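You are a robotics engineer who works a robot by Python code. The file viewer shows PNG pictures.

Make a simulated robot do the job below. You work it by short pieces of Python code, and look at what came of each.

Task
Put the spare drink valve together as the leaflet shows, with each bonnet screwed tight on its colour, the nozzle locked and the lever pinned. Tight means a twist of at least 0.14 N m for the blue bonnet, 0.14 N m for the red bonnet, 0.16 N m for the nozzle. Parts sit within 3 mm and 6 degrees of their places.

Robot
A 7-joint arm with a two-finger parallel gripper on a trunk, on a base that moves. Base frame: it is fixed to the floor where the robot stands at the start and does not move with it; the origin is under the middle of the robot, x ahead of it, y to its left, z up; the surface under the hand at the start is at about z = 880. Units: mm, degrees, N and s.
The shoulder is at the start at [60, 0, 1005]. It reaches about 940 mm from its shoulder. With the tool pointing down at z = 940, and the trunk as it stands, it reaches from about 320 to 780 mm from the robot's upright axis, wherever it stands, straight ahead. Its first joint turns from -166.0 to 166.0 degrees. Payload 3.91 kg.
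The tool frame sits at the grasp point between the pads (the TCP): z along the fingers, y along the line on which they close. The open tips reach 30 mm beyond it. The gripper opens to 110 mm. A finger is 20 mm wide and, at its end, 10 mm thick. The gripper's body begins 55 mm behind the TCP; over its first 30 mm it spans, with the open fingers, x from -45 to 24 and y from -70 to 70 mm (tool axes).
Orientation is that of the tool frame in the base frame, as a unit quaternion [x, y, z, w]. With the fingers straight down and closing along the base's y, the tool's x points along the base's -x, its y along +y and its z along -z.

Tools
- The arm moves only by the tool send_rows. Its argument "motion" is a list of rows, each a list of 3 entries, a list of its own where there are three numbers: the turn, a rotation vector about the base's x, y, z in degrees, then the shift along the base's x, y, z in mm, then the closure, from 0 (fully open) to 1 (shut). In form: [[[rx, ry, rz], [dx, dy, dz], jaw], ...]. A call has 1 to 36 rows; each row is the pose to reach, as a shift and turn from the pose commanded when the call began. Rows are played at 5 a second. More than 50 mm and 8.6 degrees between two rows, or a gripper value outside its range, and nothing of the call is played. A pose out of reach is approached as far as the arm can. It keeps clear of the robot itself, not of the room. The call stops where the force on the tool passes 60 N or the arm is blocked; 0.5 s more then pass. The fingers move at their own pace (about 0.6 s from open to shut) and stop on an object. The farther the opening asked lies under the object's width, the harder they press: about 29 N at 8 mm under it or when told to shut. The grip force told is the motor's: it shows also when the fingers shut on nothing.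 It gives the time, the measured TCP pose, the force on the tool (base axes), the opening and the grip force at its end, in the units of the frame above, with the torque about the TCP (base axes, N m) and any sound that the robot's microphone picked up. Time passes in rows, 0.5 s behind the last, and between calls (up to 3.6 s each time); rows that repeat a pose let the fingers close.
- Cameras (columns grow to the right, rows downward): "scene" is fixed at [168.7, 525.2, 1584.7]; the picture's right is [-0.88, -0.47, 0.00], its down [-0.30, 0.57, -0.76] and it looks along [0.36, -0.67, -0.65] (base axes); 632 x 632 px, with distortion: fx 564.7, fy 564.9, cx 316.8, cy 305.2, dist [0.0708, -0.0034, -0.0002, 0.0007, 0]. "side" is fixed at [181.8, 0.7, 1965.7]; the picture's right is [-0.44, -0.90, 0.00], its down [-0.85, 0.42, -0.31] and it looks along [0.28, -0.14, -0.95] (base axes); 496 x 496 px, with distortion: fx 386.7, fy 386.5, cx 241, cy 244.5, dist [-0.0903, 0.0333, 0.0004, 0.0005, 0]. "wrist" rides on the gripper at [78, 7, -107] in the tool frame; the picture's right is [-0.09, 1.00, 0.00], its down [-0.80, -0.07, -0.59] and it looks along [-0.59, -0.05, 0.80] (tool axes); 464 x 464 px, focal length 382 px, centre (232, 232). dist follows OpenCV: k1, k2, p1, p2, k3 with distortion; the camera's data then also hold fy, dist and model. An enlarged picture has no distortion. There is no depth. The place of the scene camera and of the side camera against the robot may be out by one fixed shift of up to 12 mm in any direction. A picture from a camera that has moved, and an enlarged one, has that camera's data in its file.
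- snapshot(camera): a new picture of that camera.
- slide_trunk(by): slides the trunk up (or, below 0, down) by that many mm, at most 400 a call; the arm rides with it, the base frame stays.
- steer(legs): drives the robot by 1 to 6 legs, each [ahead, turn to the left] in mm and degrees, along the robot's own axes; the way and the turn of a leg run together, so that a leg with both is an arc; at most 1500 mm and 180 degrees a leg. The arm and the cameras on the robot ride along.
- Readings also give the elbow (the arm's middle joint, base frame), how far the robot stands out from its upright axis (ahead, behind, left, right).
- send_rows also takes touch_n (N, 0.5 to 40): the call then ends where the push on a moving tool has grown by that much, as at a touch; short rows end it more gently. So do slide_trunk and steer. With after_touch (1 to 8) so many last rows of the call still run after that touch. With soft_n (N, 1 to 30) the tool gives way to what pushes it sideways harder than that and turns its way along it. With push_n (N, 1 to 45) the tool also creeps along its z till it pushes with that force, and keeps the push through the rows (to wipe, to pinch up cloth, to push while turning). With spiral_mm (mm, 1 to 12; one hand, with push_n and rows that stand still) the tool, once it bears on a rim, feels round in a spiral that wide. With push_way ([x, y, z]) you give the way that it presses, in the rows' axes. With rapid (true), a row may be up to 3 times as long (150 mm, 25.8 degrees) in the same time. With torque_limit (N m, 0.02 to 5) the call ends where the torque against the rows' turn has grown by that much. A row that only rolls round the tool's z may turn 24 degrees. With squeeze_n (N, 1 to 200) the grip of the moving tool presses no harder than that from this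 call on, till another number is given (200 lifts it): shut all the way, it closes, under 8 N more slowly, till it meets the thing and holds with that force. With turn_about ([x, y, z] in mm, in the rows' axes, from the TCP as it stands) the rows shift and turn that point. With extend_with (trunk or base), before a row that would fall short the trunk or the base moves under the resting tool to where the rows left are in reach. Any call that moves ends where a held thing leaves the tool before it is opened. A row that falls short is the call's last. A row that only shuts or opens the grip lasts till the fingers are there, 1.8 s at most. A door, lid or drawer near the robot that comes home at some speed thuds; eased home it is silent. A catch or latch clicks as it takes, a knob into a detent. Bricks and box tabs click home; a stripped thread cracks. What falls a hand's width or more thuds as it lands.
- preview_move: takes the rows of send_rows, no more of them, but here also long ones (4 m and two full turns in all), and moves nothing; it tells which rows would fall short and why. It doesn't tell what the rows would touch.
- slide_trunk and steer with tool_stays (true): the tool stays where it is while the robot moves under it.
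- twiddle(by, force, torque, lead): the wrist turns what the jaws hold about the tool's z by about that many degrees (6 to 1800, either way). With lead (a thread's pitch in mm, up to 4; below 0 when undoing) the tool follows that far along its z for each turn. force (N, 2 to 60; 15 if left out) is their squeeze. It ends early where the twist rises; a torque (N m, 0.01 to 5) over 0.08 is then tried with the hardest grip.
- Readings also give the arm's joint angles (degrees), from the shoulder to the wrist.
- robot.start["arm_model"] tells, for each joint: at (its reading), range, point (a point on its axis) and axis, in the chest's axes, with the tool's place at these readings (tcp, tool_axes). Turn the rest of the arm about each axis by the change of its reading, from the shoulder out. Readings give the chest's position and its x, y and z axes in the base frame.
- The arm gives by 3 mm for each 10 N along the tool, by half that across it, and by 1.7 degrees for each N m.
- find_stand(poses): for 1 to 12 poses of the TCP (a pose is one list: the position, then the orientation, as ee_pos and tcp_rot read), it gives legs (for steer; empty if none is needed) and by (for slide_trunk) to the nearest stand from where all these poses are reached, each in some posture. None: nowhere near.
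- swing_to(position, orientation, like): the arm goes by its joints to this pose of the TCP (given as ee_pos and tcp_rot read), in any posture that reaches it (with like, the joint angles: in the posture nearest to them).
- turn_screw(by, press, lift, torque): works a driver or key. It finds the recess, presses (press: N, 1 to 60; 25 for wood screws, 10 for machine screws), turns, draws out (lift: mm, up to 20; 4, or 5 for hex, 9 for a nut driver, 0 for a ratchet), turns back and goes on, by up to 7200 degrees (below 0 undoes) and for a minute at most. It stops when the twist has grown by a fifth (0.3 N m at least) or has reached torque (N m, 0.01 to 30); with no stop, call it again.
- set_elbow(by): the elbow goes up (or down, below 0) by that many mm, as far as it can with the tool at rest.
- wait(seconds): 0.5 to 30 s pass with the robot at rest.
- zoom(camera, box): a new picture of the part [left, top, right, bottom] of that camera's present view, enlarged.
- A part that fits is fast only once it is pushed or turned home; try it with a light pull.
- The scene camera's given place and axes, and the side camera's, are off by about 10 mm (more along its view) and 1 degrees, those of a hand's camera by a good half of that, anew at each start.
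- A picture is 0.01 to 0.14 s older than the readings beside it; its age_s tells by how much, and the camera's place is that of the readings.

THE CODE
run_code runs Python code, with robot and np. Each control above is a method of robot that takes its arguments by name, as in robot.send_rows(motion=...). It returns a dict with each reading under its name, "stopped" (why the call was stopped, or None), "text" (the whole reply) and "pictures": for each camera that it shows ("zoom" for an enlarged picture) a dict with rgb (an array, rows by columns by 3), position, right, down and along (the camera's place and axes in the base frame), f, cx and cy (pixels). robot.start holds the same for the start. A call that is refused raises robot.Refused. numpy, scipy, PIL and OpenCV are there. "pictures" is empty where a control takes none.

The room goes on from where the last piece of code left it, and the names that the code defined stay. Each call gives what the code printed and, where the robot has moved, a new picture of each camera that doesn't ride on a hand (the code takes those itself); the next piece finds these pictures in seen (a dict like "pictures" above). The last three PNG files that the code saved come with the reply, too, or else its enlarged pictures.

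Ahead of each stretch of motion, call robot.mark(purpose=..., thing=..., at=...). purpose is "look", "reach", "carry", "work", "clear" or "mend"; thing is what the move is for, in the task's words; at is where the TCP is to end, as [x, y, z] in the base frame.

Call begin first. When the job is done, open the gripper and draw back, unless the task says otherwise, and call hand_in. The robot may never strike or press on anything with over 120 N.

Request:
begin()

```text
The code runs in /workdir/runs/start0.
time: 0.0
ee_pos: [222.8, -353.6, 1212.4]
tcp_rot: [0.0, 1.0, 0.0, 0.001]
ft_force: [-0.4, 0.6, -0.4]
wrist_torque: [-0.02, -0.03, -0.03]
gripper_width: 110.2
grasp_force: 0.0
joint angles: [-40.7, -28.2, -75.0, 90.9, -27.4, 96.3, -35.6]
elbow: [-42.8, -136.6, 1345.9]
trunk travel left (down, up): [-450.0, 160.0]
robot x, y, heading: [0.9, 0.6, -0.2]
stands out: [278.0, 250.0, 258.0, 424.0]
chest position: [0.3, 0.4, 1005.7]
chest axes: [[1.0, 0.0, 0.0], [0.0, 1.0, 0.0001], [0.0, -0.0001, 1.0]]
at 0 s; pictures: scene, side
```

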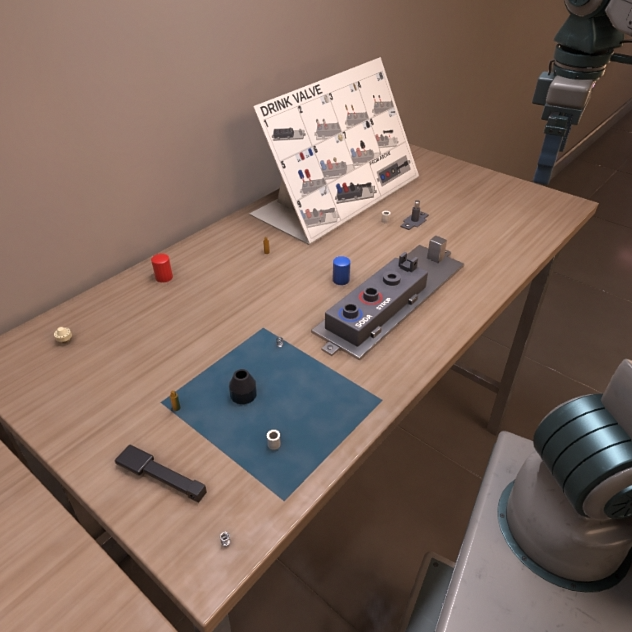

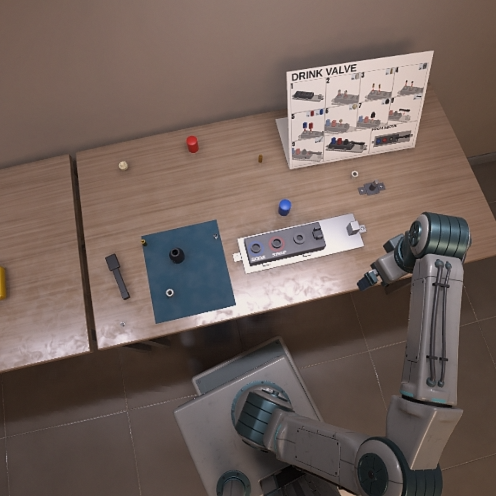

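```python
from PIL import Image
print(robot.start.keys())
print(robot.start['arm_model'])
r=robot.zoom(camera='scene',box=[245,50,435,240])
z=r['pictures']['zoom']; print({k:(v if k!='rgb' else v.shape) for k,v in z.items()})
Image.fromarray(z['rgb']).save('a.png')
r=robot.zoom(camera='side',box=[280,35,440,195])
z=r['pictures']['zoom']; print({k:(v if k!='rgb' else v.shape) for k,v in z.items()})
Image.fromarray(z['rgb']).save('b.png')
```

```text
dict_keys(['stopped', 'text', 'time', 'ee_pos', 'tcp_rot', 'ft_force', 'wrist_torque', 'gripper_width', 'grasp_force', 'joint angles', 'elbow', 'trunk travel left (down, up)', 'robot x, y, heading', 'stands out', 'chest position', 'chest axes', 'pictures', 'arm_model'])
{'at': [-40.72, -28.22, -74.97, 90.89, -27.35, 96.25, -35.55], 'range': [[-164.0, 164.0], [-84.0, 118.0], [-147.0, 147.0], [2.0, 147.0], [-164.0, 164.0], [-115.0, 115.0], [-172.0, 172.0]], 'point': [[60.0, 0.0, -159.9], [60.0, 0.1, 0.1], [19.2, -35.1, 100.5], [-45.8, -139.2, 339.5], [31.7, -215.9, 385.1], [224.1, -353.5, 411.1], [224.1, -353.5, 341.1]], 'axis': [[0.0, -0.0001, -1.0], [-0.6523, 0.758, 0.0], [-0.3584, -0.3084, 0.8812], [0.4759, 0.7517, 0.4566], [0.8087, -0.5781, 0.109], [0.5816, 0.8135, -0.0001], [0.0, -0.0001, -1.0]], 'slides': [False, False, False, False, False, False, False], 'tcp': [224.2, -353.5, 206.1], 'tool_axes': [[-1.0, 0.0001, 0.0], [0.0001, 1.0, -0.0001], [0.0, -0.0001, -1.0]]}
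{'position': array([ 168.7,  525.2, 1584.7]), 'right': array([-0.8829, -0.4695,  0.    ]), 'down': array([-0.3047,  0.573 , -0.7608]), 'along': array([ 0.3572, -0.6717, -0.649 ]), 'f': 1885.3, 'cx': 239.1, 'cy': 844.1, 'age_s': 0.033, 'rgb': (632, 632, 3)}
{'position': array([1.8180e+02, 7.0000e-01, 1.9657e+03]), 'right': array([-0.4371, -0.8994,  0.    ]), 'down': array([-0.8543,  0.4152, -0.3127]), 'along': array([ 0.2812, -0.1367, -0.9499]), 'f': 1132.4, 'cx': -113.6, 'cy': 641.3, 'age_s': 0.021, 'rgb': (496, 496, 3)}
at 0 s; pictures: a.png, b.png
```

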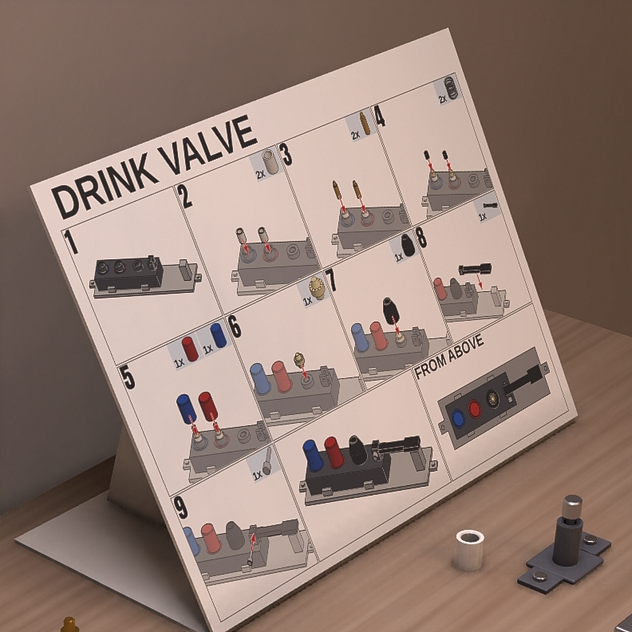

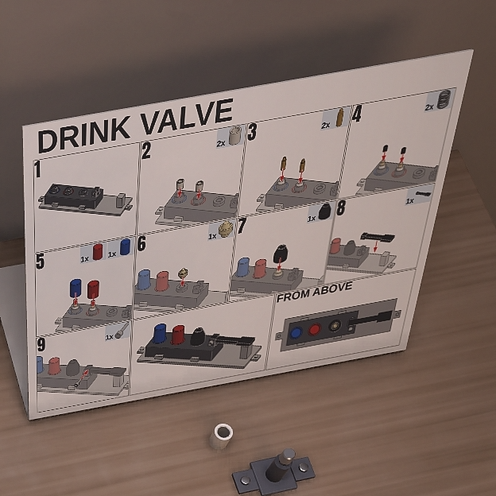

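```python
def Z(cam,box,name=None):
    r=robot.zoom(camera=cam,box=box)
    z=r['pictures']['zoom']
    if name: Image.fromarray(z['rgb']).save(name)
    return z
def up(z,name,s=1.6):
    im=Image.fromarray(z['rgb']); im.resize((int(im.width*s),int(im.height*s)),Image.LANCZOS).save(name)
up(Z('scene',[265,85,345,165]),'a.png')
up(Z('scene',[330,65,410,145]),'b.png')
up(Z('scene',[280,150,360,230]),'c.png')
```

```text
at 0 s; pictures: a.png, b.png, c.png
```

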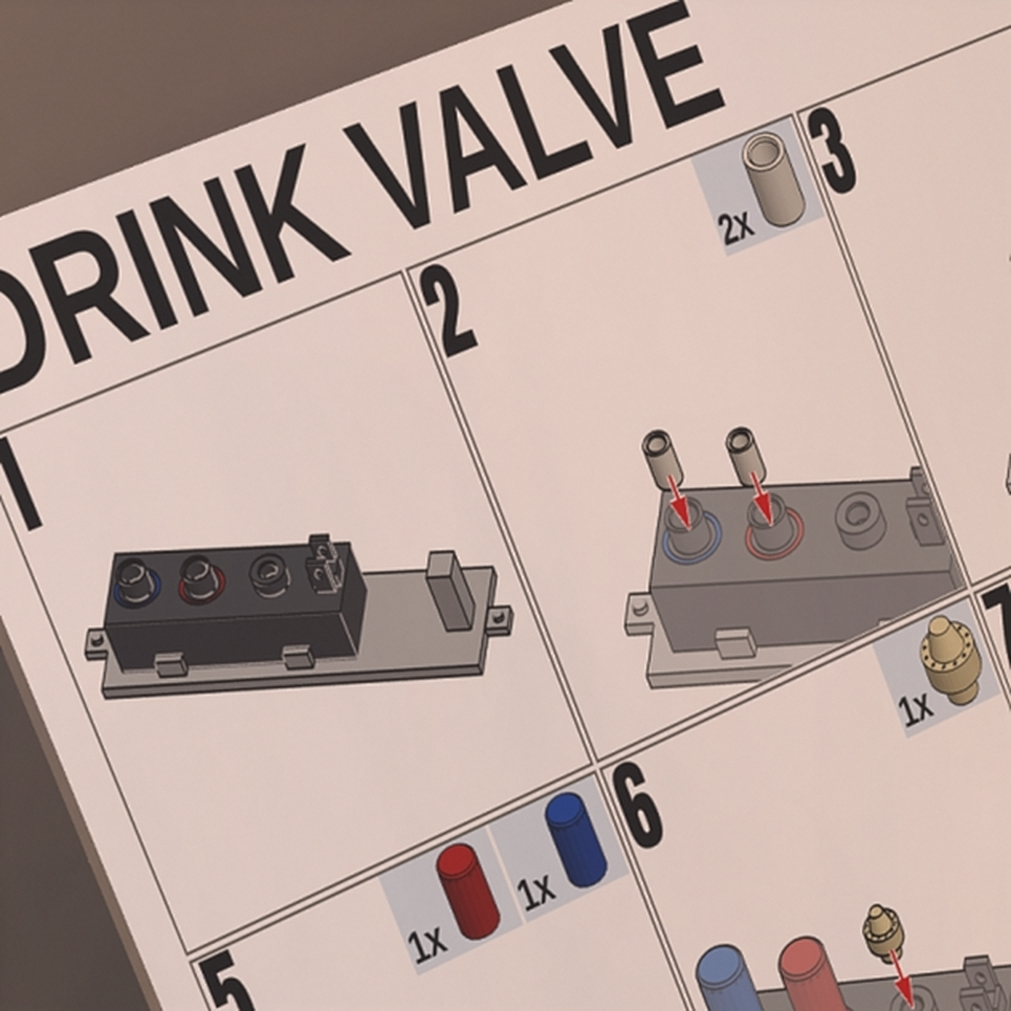

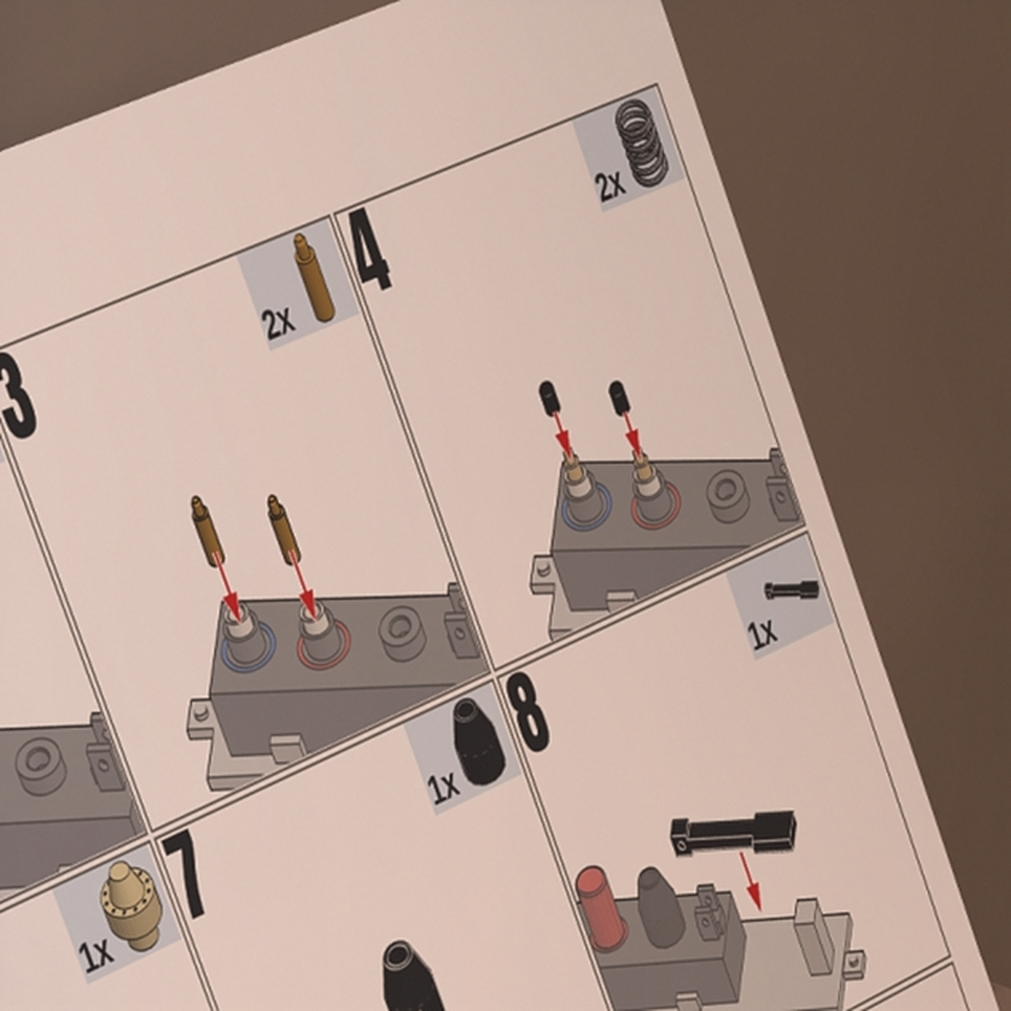

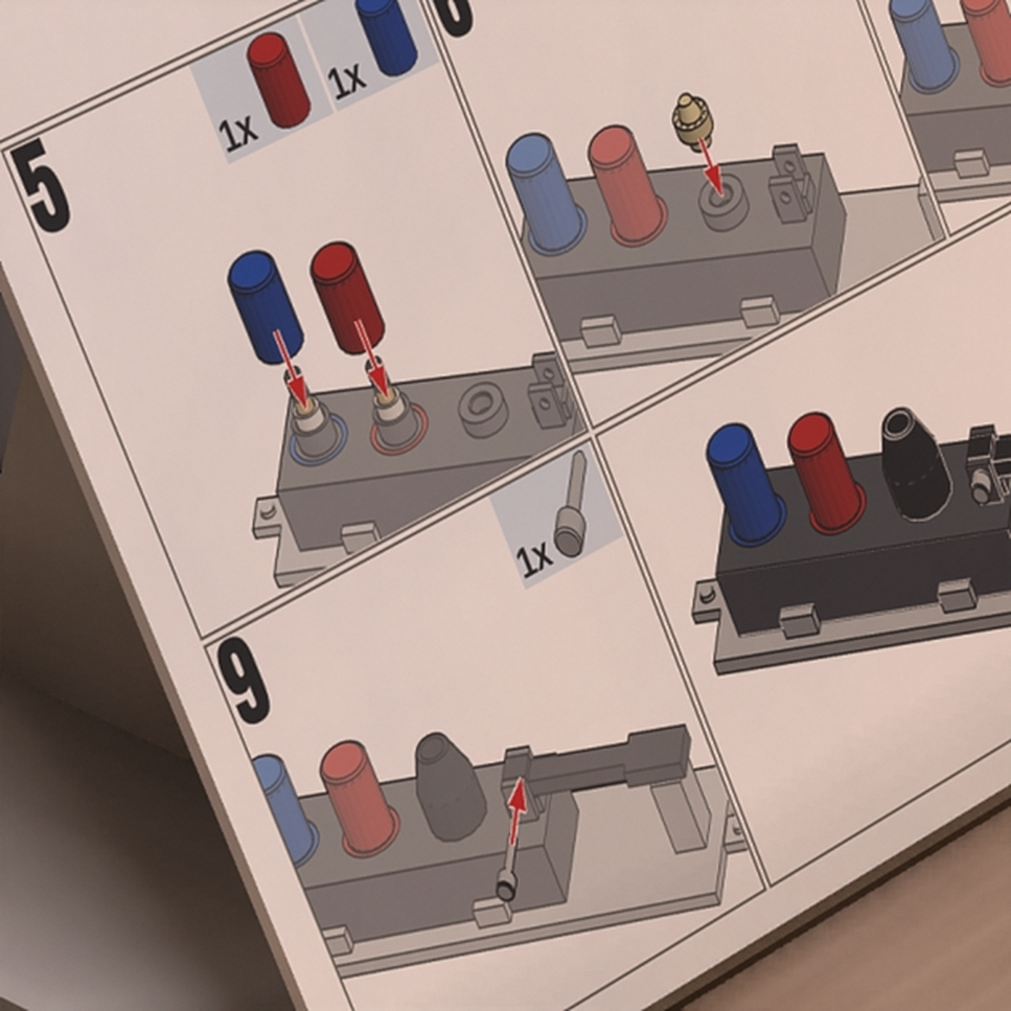

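```python
up(Z('scene',[330,125,420,215]),'a.png')
up(Z('scene',[305,265,405,365]),'b.png')
up(Z('scene',[370,190,470,290]),'c.png')
```

```text
at 0 s; pictures: a.png, b.png, c.png
```

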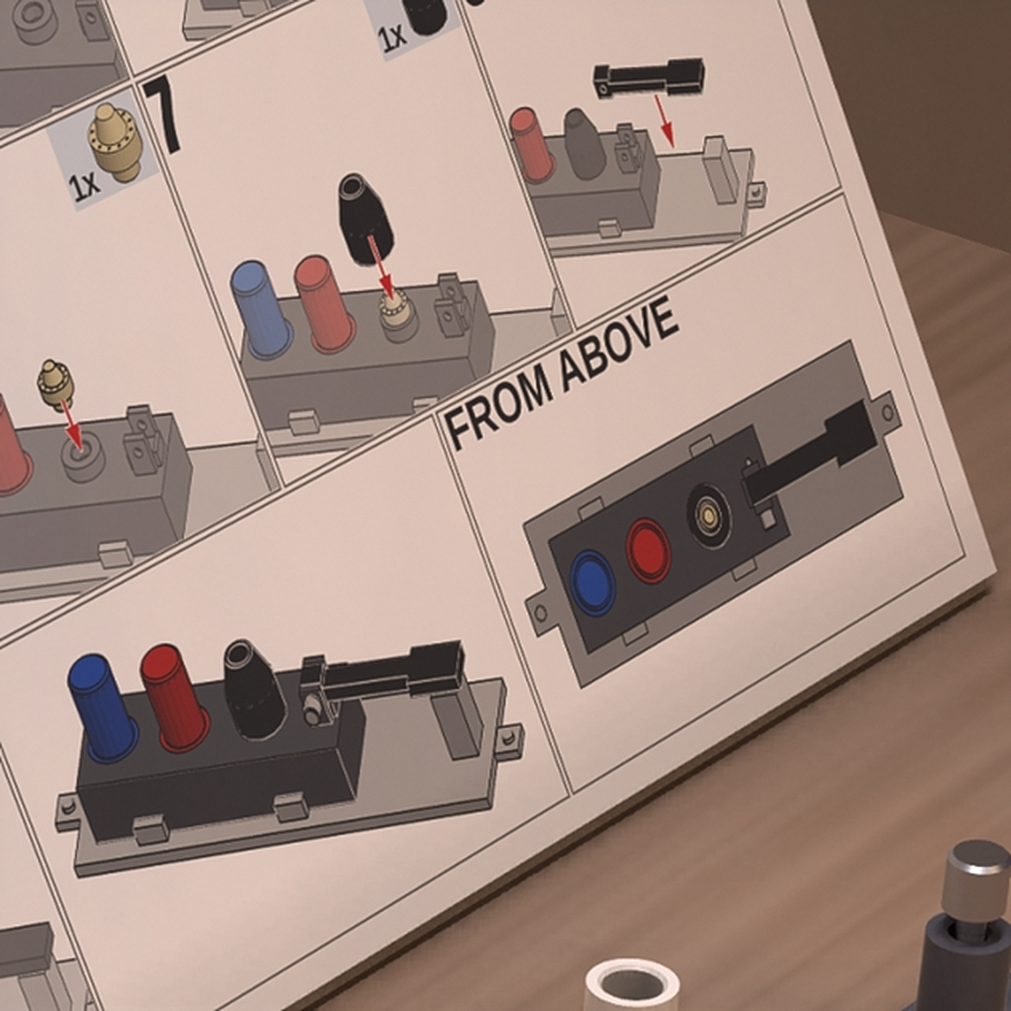

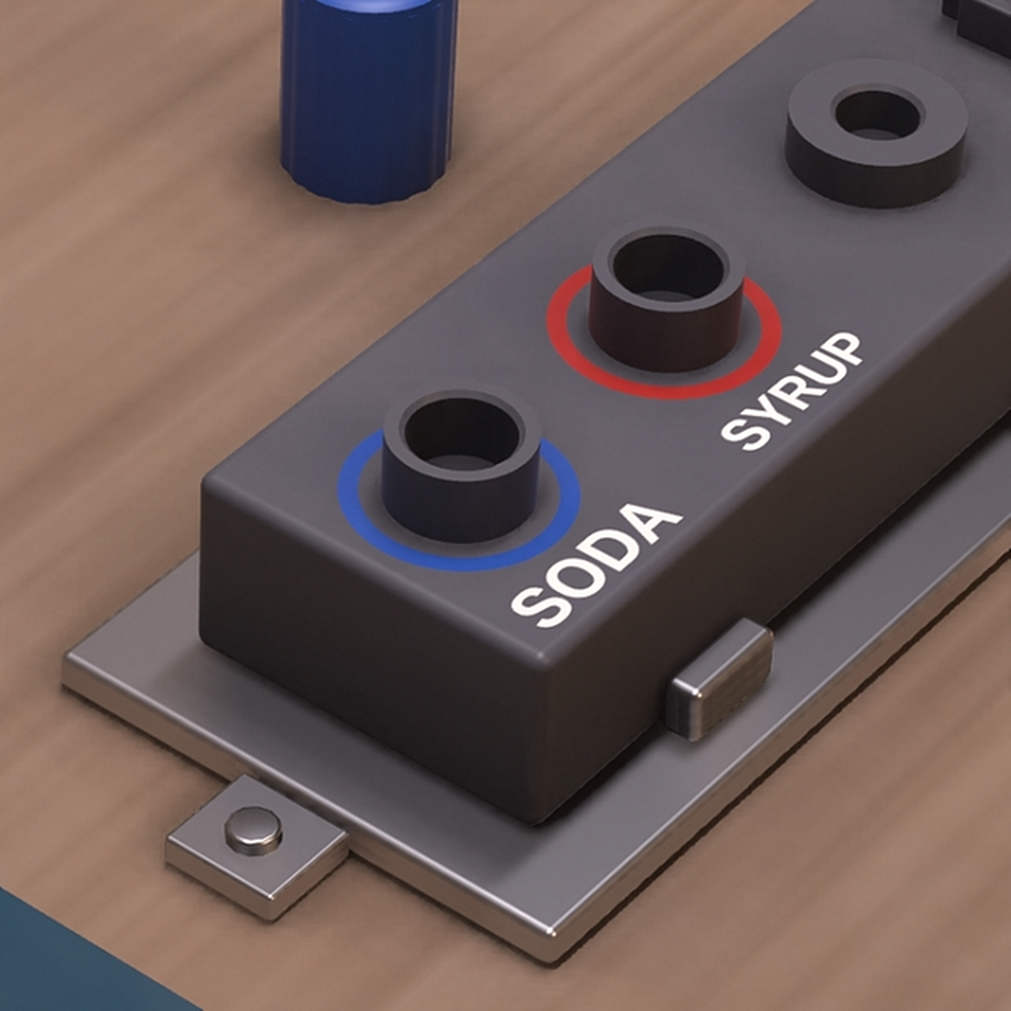

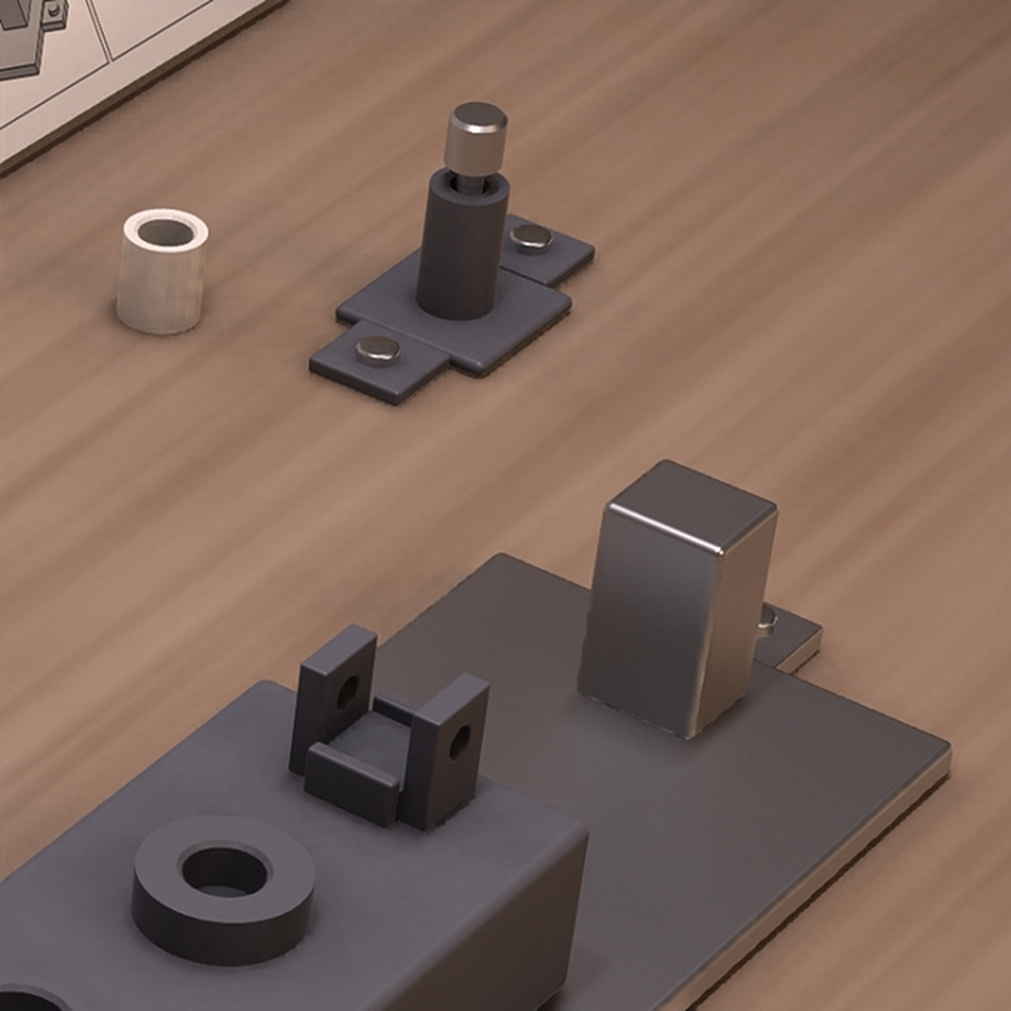

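```python
def sheet(zs,name,cols=3,size=420):
    rows=(len(zs)+cols-1)//cols
    im=Image.new('RGB',(cols*size,rows*size))
    for i,z in enumerate(zs):
        im.paste(Image.fromarray(z['rgb']).resize((size,size),Image.LANCZOS),((i%cols)*size,(i//cols)*size))
    im.save(name)
sc={'slvA':(274,439),'slvB':(386,216),'plA':(175,400),'plB':(266,245),'sprA':(280,342),'sprB':(225,539),'blue':(341,270),'red':(162,267),'dif':(63,335),'noz':(243,386),'pin':(416,210)}
ZS={}
for k,(u,v) in sc.items():
    ZS[k]=Z('scene',[u-25,v-25,u+25,v+25])
sheet([ZS[k] for k in ['slvA','slvB','plA','plB','sprA','sprB']],'a.png')
sheet([ZS[k] for k in ['blue','red','dif','noz','pin']],'b.png')
up(Z('scene',[108,420,218,530]),'c.png')
```

```text
at 0 s; pictures: a.png, b.png, c.png
```

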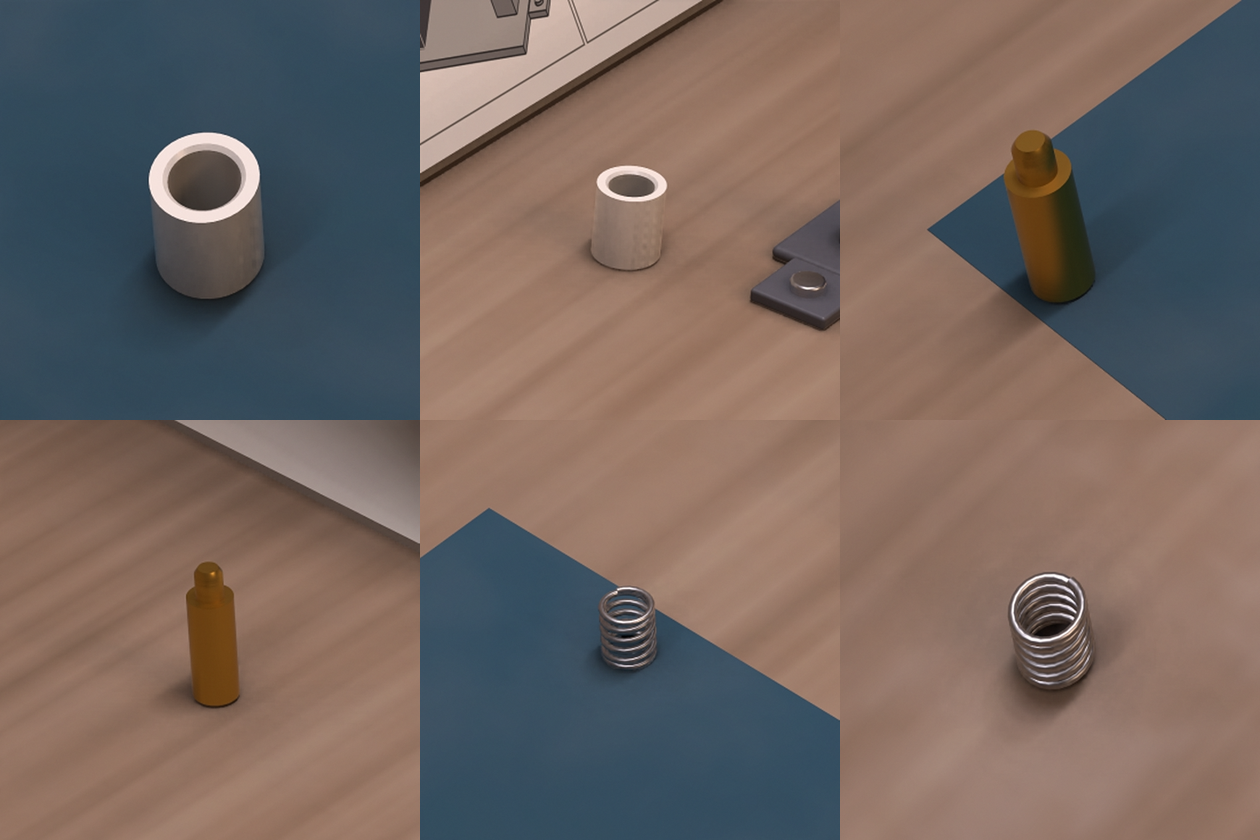

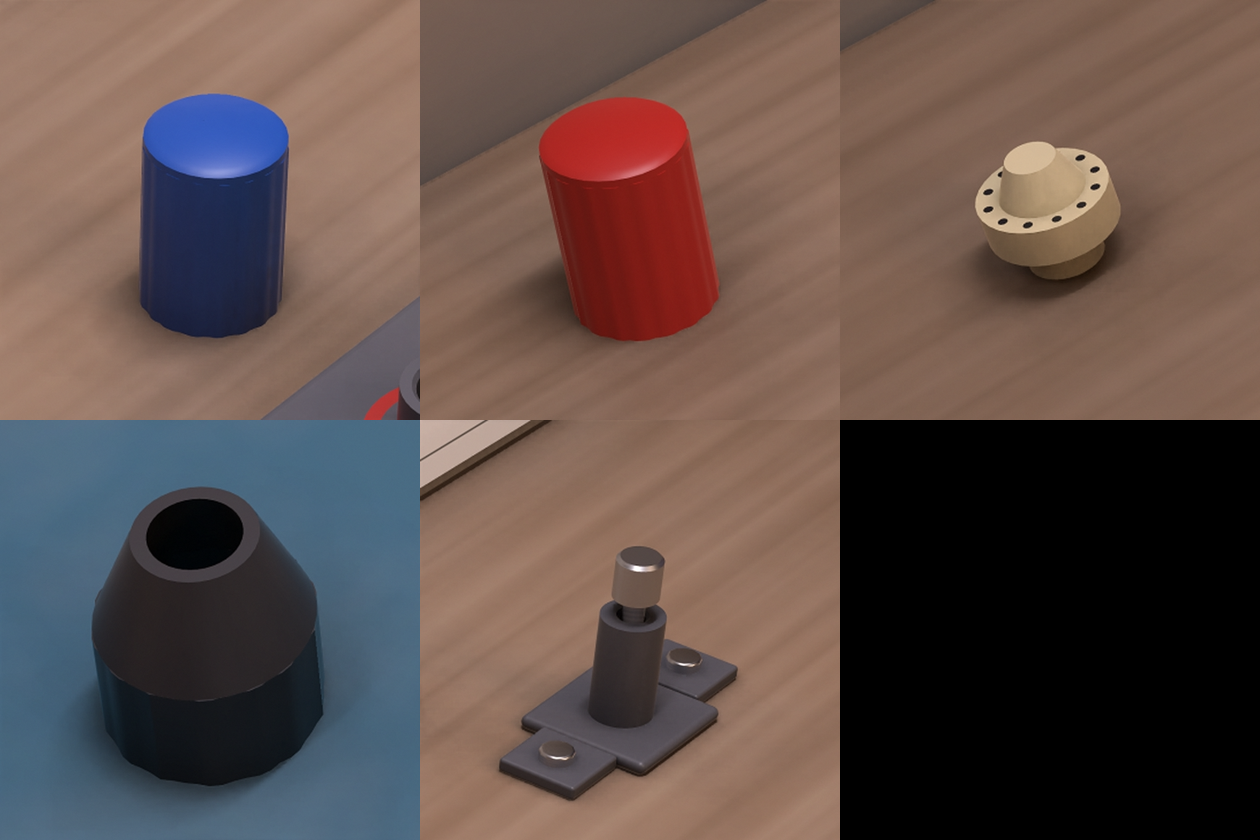

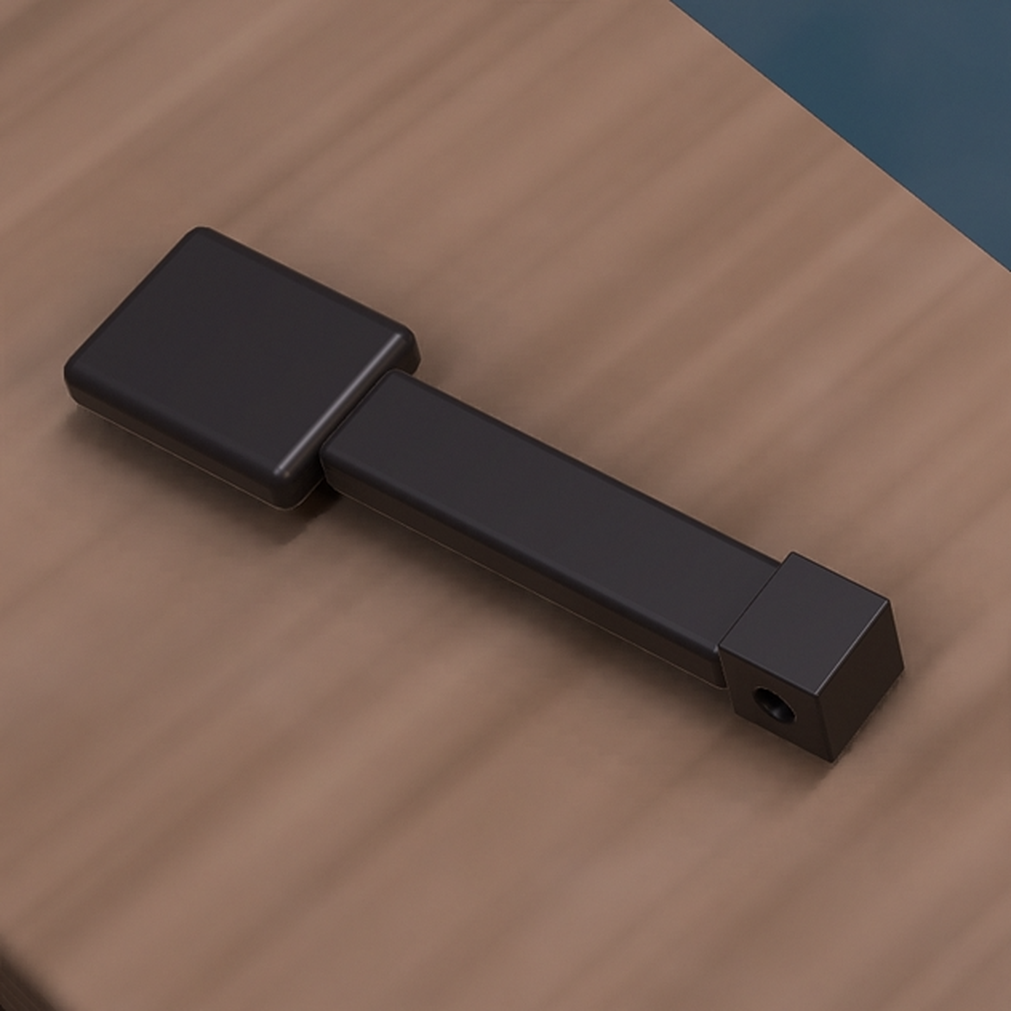

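```python
sd={'slvA':(170,293),'slvB':(355,174),'plA':(144,242),'plB':(261,159),'sprA':(216,237),'sprB':(124,325),'blue':(285,207),'red':(193,144),'dif':(123,166),'noz':(177,255),'pin':(372,187)}
ZD={}
for k,(u,v) in sd.items():
    ZD[k]=Z('side',[u-20,v-20,u+20,v+20])
sheet([ZD[k] for k in ['slvA','slvB','plA','plB','sprA','sprB']],'a.png')
sheet([ZD[k] for k in ['blue','red','dif','noz','pin']],'b.png')
w0=robot.snapshot(camera='wrist')
print({k:(v if k!='rgb' else v.shape) for k,v in w0['pictures']['wrist'].items()})
print(w0['text'])
up(w0['pictures']['wrist'],'c.png',2)
print({k:(v if k!='rgb' else v.shape) for k,v in ZD['slvA'].items()})
```

```text
{'position': array([ 145.4, -347.4, 1317.8]), 'right': array([ 0.0877,  0.9961, -0.0012]), 'down': array([ 0.8017, -0.07  ,  0.5936]), 'along': array([ 0.5912, -0.053 , -0.8048]), 'f': 382.3, 'cx': 232.0, 'cy': 232.0, 'age_s': 0.053, 'rgb': (464, 464, 3)}
taken
{'position': array([1.8180e+02, 7.0000e-01, 1.9657e+03]), 'right': array([-0.4371, -0.8994,  0.    ]), 'down': array([-0.8543,  0.4152, -0.3127]), 'along': array([ 0.2812, -0.1367, -0.9499]), 'f': 4726.4, 'cx': 1120.7, 'cy': -348.7, 'age_s': 0.021, 'rgb': (496, 496, 3)}
at 0 s; pictures: a.png, b.png, c.png
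```

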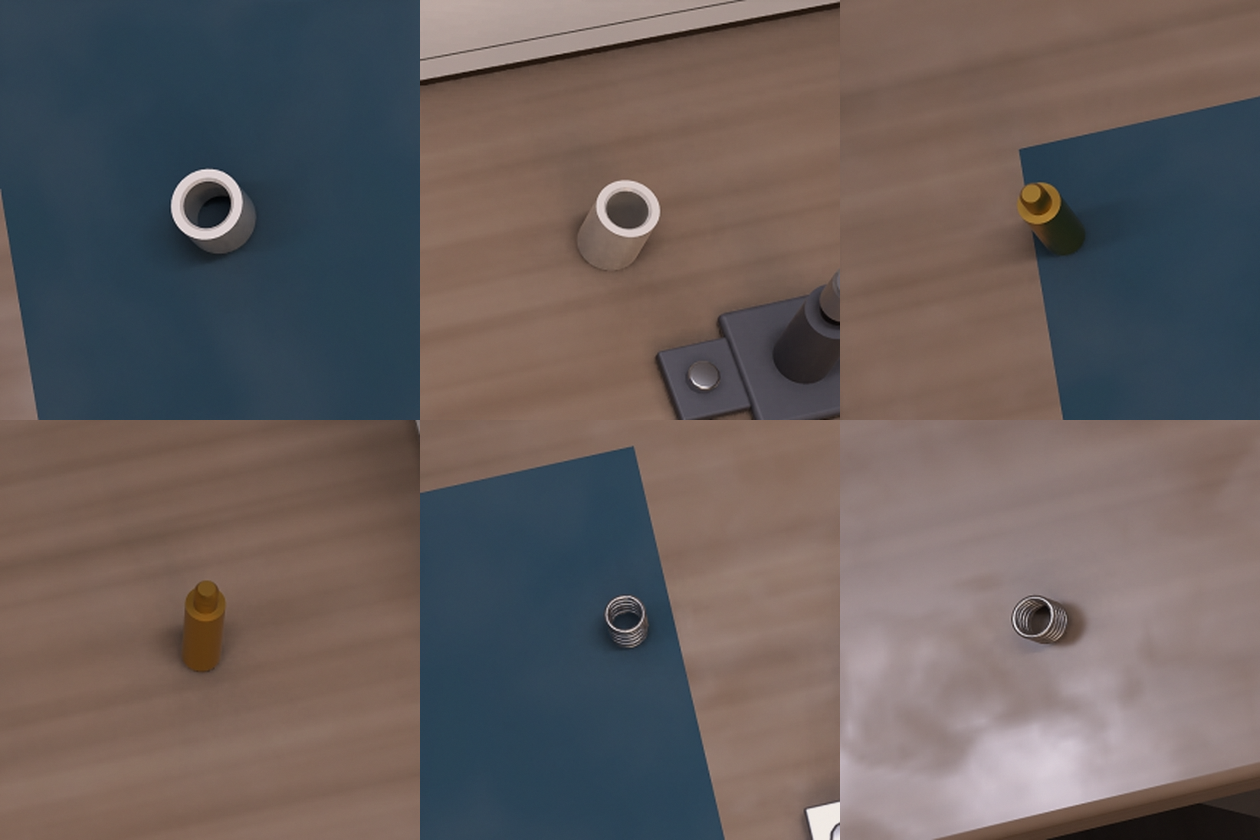

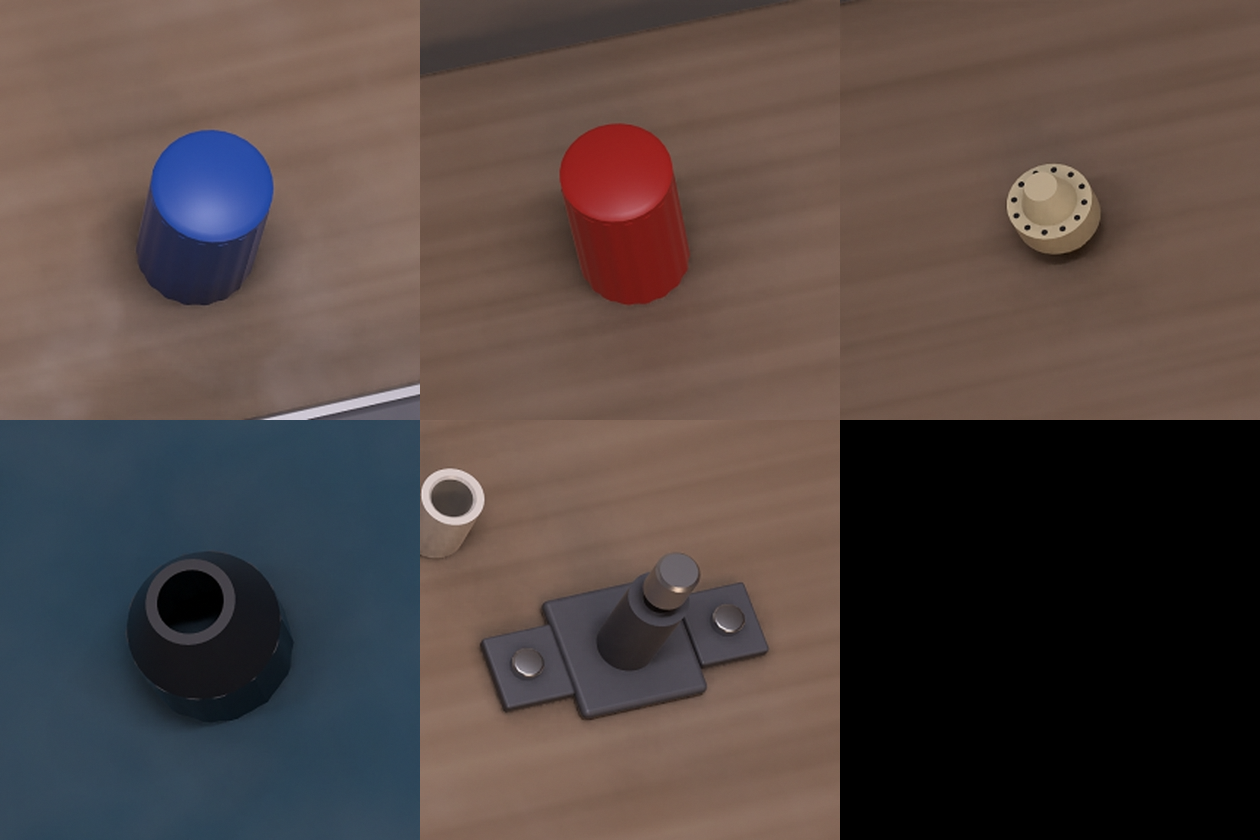

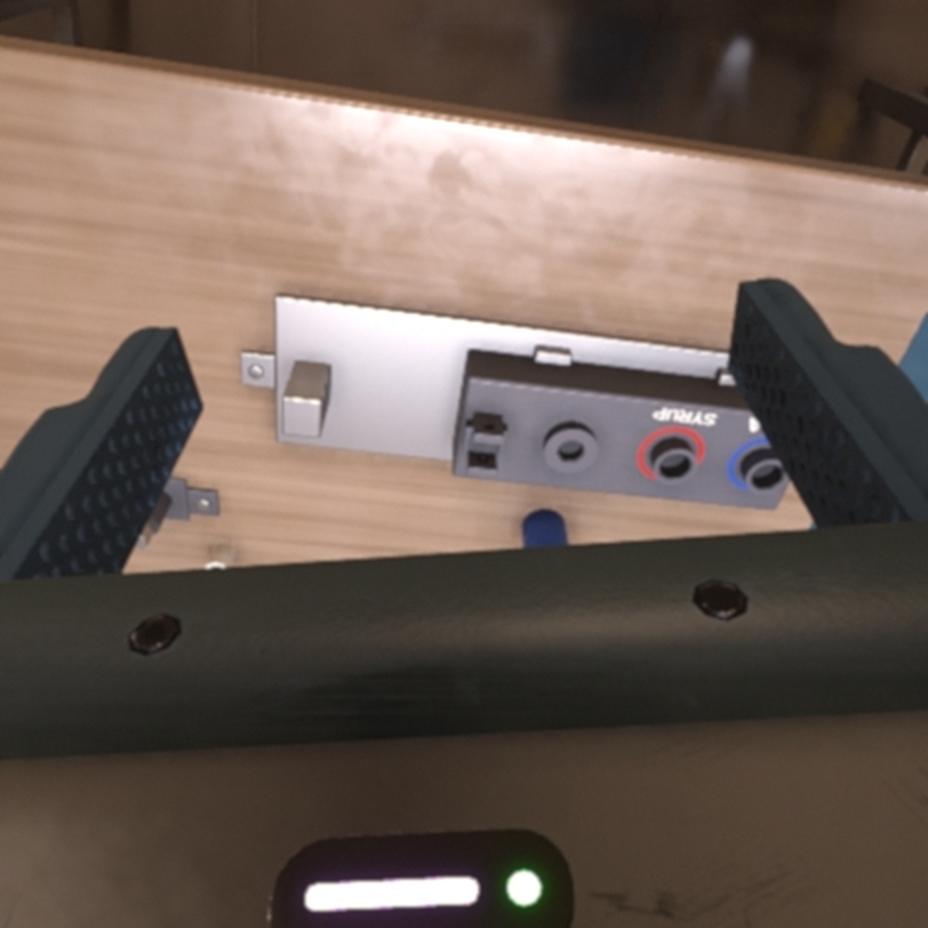

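```python
from scipy.spatial.transform import Rotation as Rot
np.set_printoptions(precision=2,suppress=True)
def ray(z,u,v):
    d=z['along']+z['right']*(u-z['cx'])/z['f']+z['down']*(v-z['cy'])/z['f']
    return np.array(z['position'],float),d/np.linalg.norm(d)
def tri(rs):
    A=np.zeros((3,3));b=np.zeros(3)
    for o,d in rs:
        M=np.eye(3)-np.outer(d,d);A+=M;b+=M@o
    p=np.linalg.solve(A,b)
    return p,[np.linalg.norm(np.cross(p-o,d)) for o,d in rs]
def onz(r,z):
    o,d=r; return o+d*(z-o[2])/d[2]
def proj(z,p):
    q=np.asarray(p,float)-z['position']
    return np.stack([z['cx']+z['f']*(q@z['right'])/(q@z['along']),z['cy']+z['f']*(q@z['down'])/(q@z['along'])],-1)
ts={'slvA':(205,177.5),'slvB':(211.5,183.5),'plA':(192,141),'plB':(208,149),'sprA':(207,184),'sprB':(207,187),'blue':(216,135),'red':(194,138),'dif':(189.5,158),'noz':(195,114.5),'pin':(220,137)}
td={'slvA':(207,204),'slvB':(207.5,208.5),'plA':(194,194),'plB':(207,169),'sprA':(205,194),'sprB':(192.5,196),'blue':(212,185),'red':(196,172),'dif':(200.5,186),'noz':(190,182),'pin':(258,152)}
P={}
for k in ts:
    r1=ray(ZS[k],*(np.array(ts[k])*632/420)); r2=ray(ZD[k],*(np.array(td[k])*496/420))
    p,e=tri([r1,r2]);P[k]=p;print(k,p,np.array(e))
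zb=Z('side',[228,180,373,325]); up(zb,'a.png',2)
zb1=Z('side',[235,205,315,285]); up(zb1,'b.png',2)
zb2=Z('side',[290,195,370,275]); up(zb2,'c.png',2)
```

```text
slvA [468.    91.97 878.39] [5.08 5.08]
slvB [ 566.6  -587.89  873.64] [6.16 6.16]
plA [643.69 104.65 894.57] [6.41 6.41]
plB [ 749.25 -340.7   891.04] [6.27 6.27]
sprA [571.28 -99.21 869.97] [5.68 5.68]
sprB [446.48 250.58 866.6 ] [4.87 4.87]
blue [ 557.62 -325.85  903.59] [5.74 5.74]
red [ 890.77 -161.99  900.57] [6.48 6.48]
dif [924.14  72.22 881.58] [6.98 6.98]
noz [563.74  30.88 903.98] [5.81 5.81]
pin [ 503.81 -618.63  905.99] [6.38 6.38]
at 0 s; pictures: a.png, b.png, c.png
```

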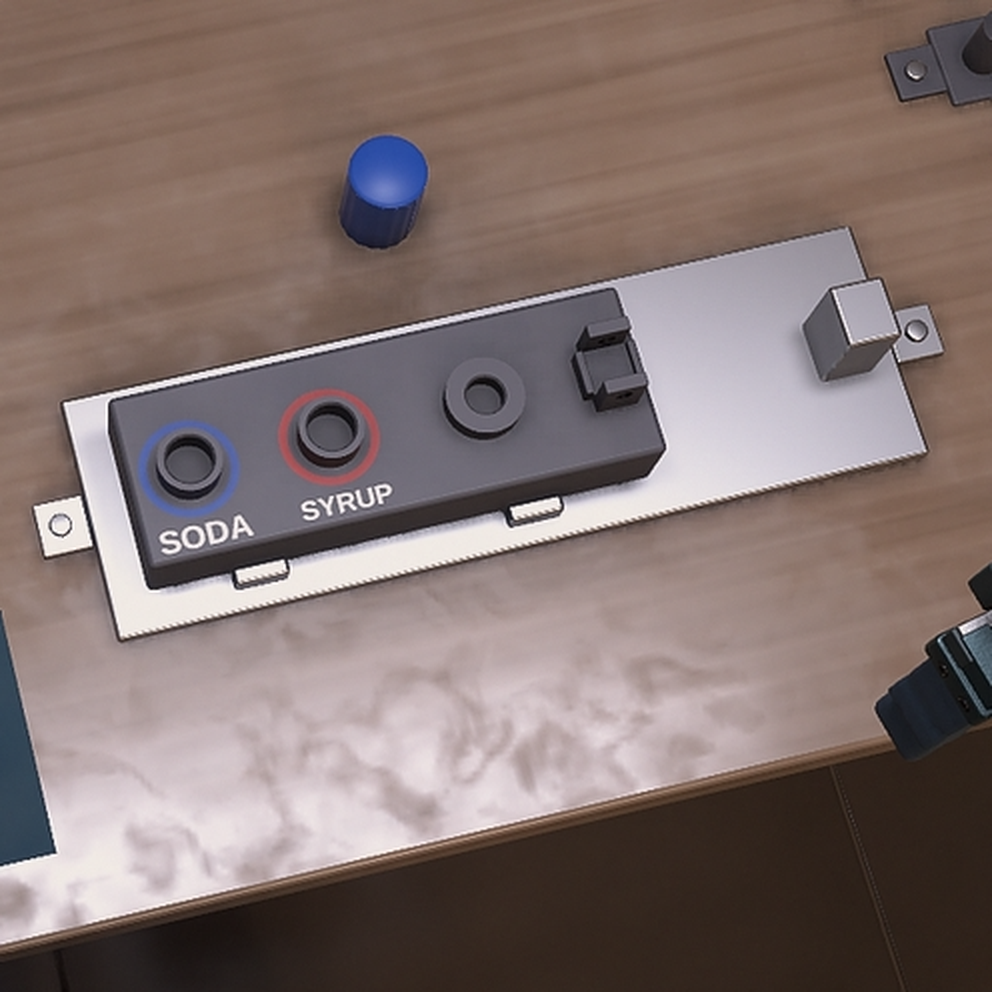

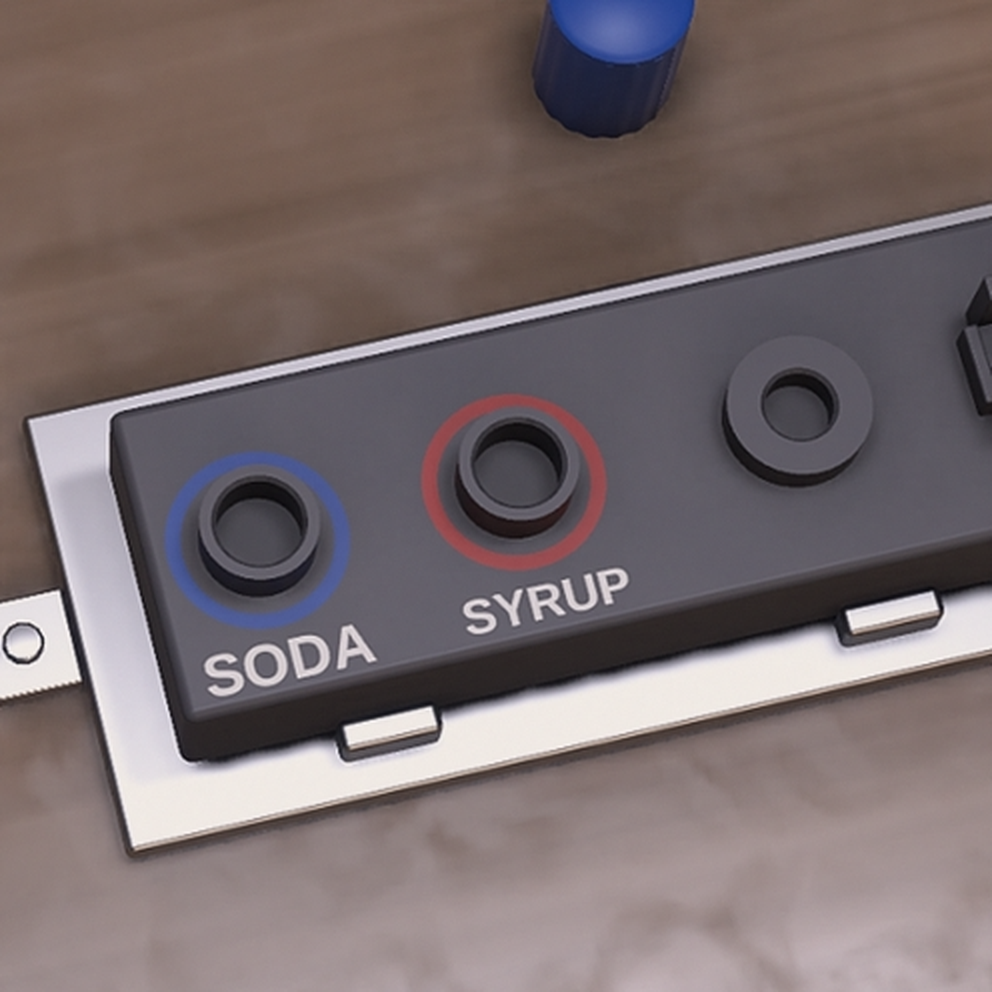

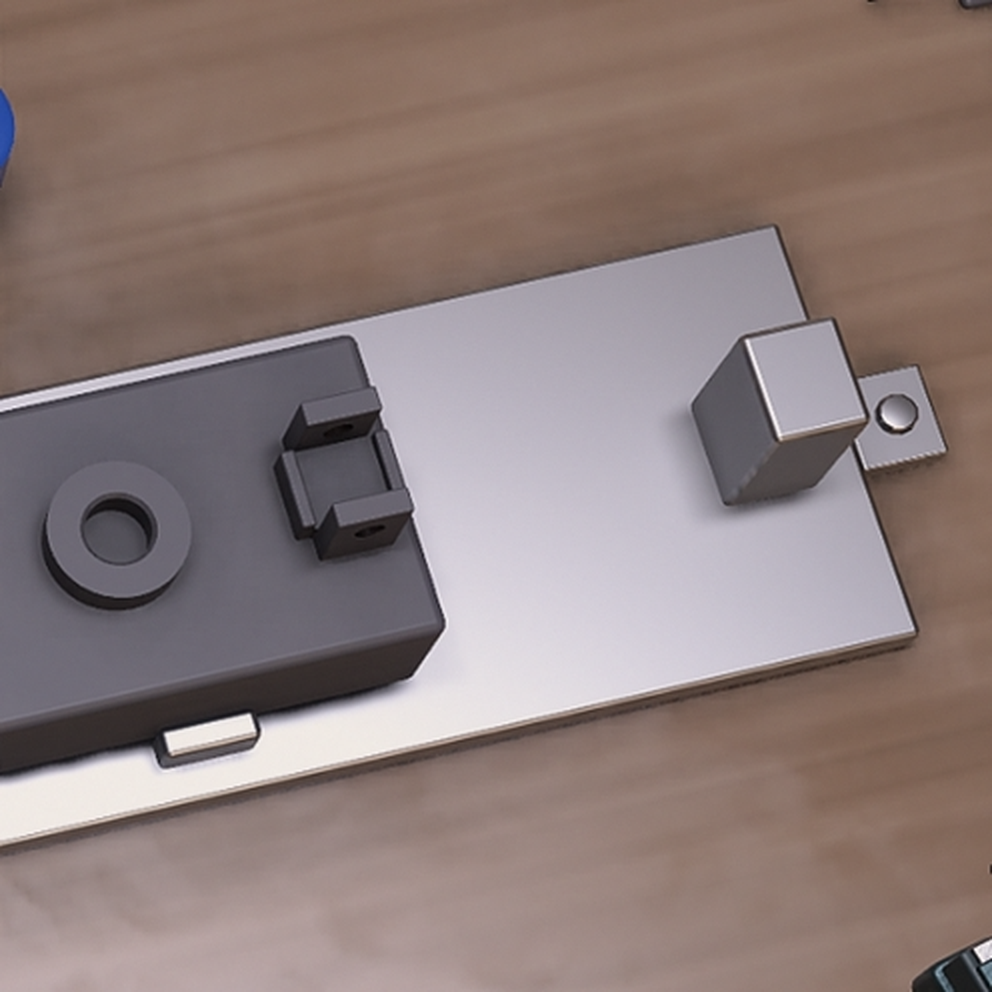

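```python
print({k:v for k,v in robot.start.items() if k not in('pictures','arm_model','text')})
print(w0.keys())
W0a=Z('wrist',[100,130,220,250]); W0b=Z('wrist',[210,150,330,270]); W0c=Z('wrist',[300,130,420,250]); W0d=Z('wrist',[20,150,140,270])
print({k:(v if k!='rgb' else v.shape) for k,v in W0a.items()})
sheet([W0a,W0b,W0c,W0d],'a.png',2,580)
G0s=Z('scene',[500,70,620,190]); up(G0s,'b.png')
G0d=Z('side',[345,225,425,305]); up(G0d,'c.png',2)
```

```text
{'stopped': None, 'time': 0.0, 'ee_pos': [222.8, -353.6, 1212.4], 'tcp_rot': [0.0, 1.0, 0.0, 0.001], 'ft_force': [-0.4, 0.6, -0.4], 'wrist_torque': [-0.02, -0.03, -0.03], 'gripper_width': 110.2, 'grasp_force': 0.0, 'joint angles': [-40.7, -28.2, -75.0, 90.9, -27.4, 96.3, -35.6], 'elbow': [-42.8, -136.6, 1345.9], 'trunk travel left (down, up)': [-450.0, 160.0], 'robot x, y, heading': [0.9, 0.6, -0.2], 'stands out': [278.0, 250.0, 258.0, 424.0], 'chest position': [0.3, 0.4, 1005.7], 'chest axes': [[1.0, 0.0, 0.0], [0.0, 1.0, 0.0001], [0.0, -0.0001, 1.0]]}
dict_keys(['stopped', 'text', 'taken', 'pictures'])
{'position': array([ 145.4, -347.4, 1317.8]), 'right': array([ 0.09,  1.  , -0.  ]), 'down': array([ 0.8 , -0.07,  0.59]), 'along': array([ 0.59, -0.05, -0.8 ]), 'f': 1478.1, 'cx': 510.4, 'cy': 394.4, 'age_s': 0.053, 'rgb': (464, 464, 3)}
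at 0 s; pictures: a.png, b.png, c.png
```

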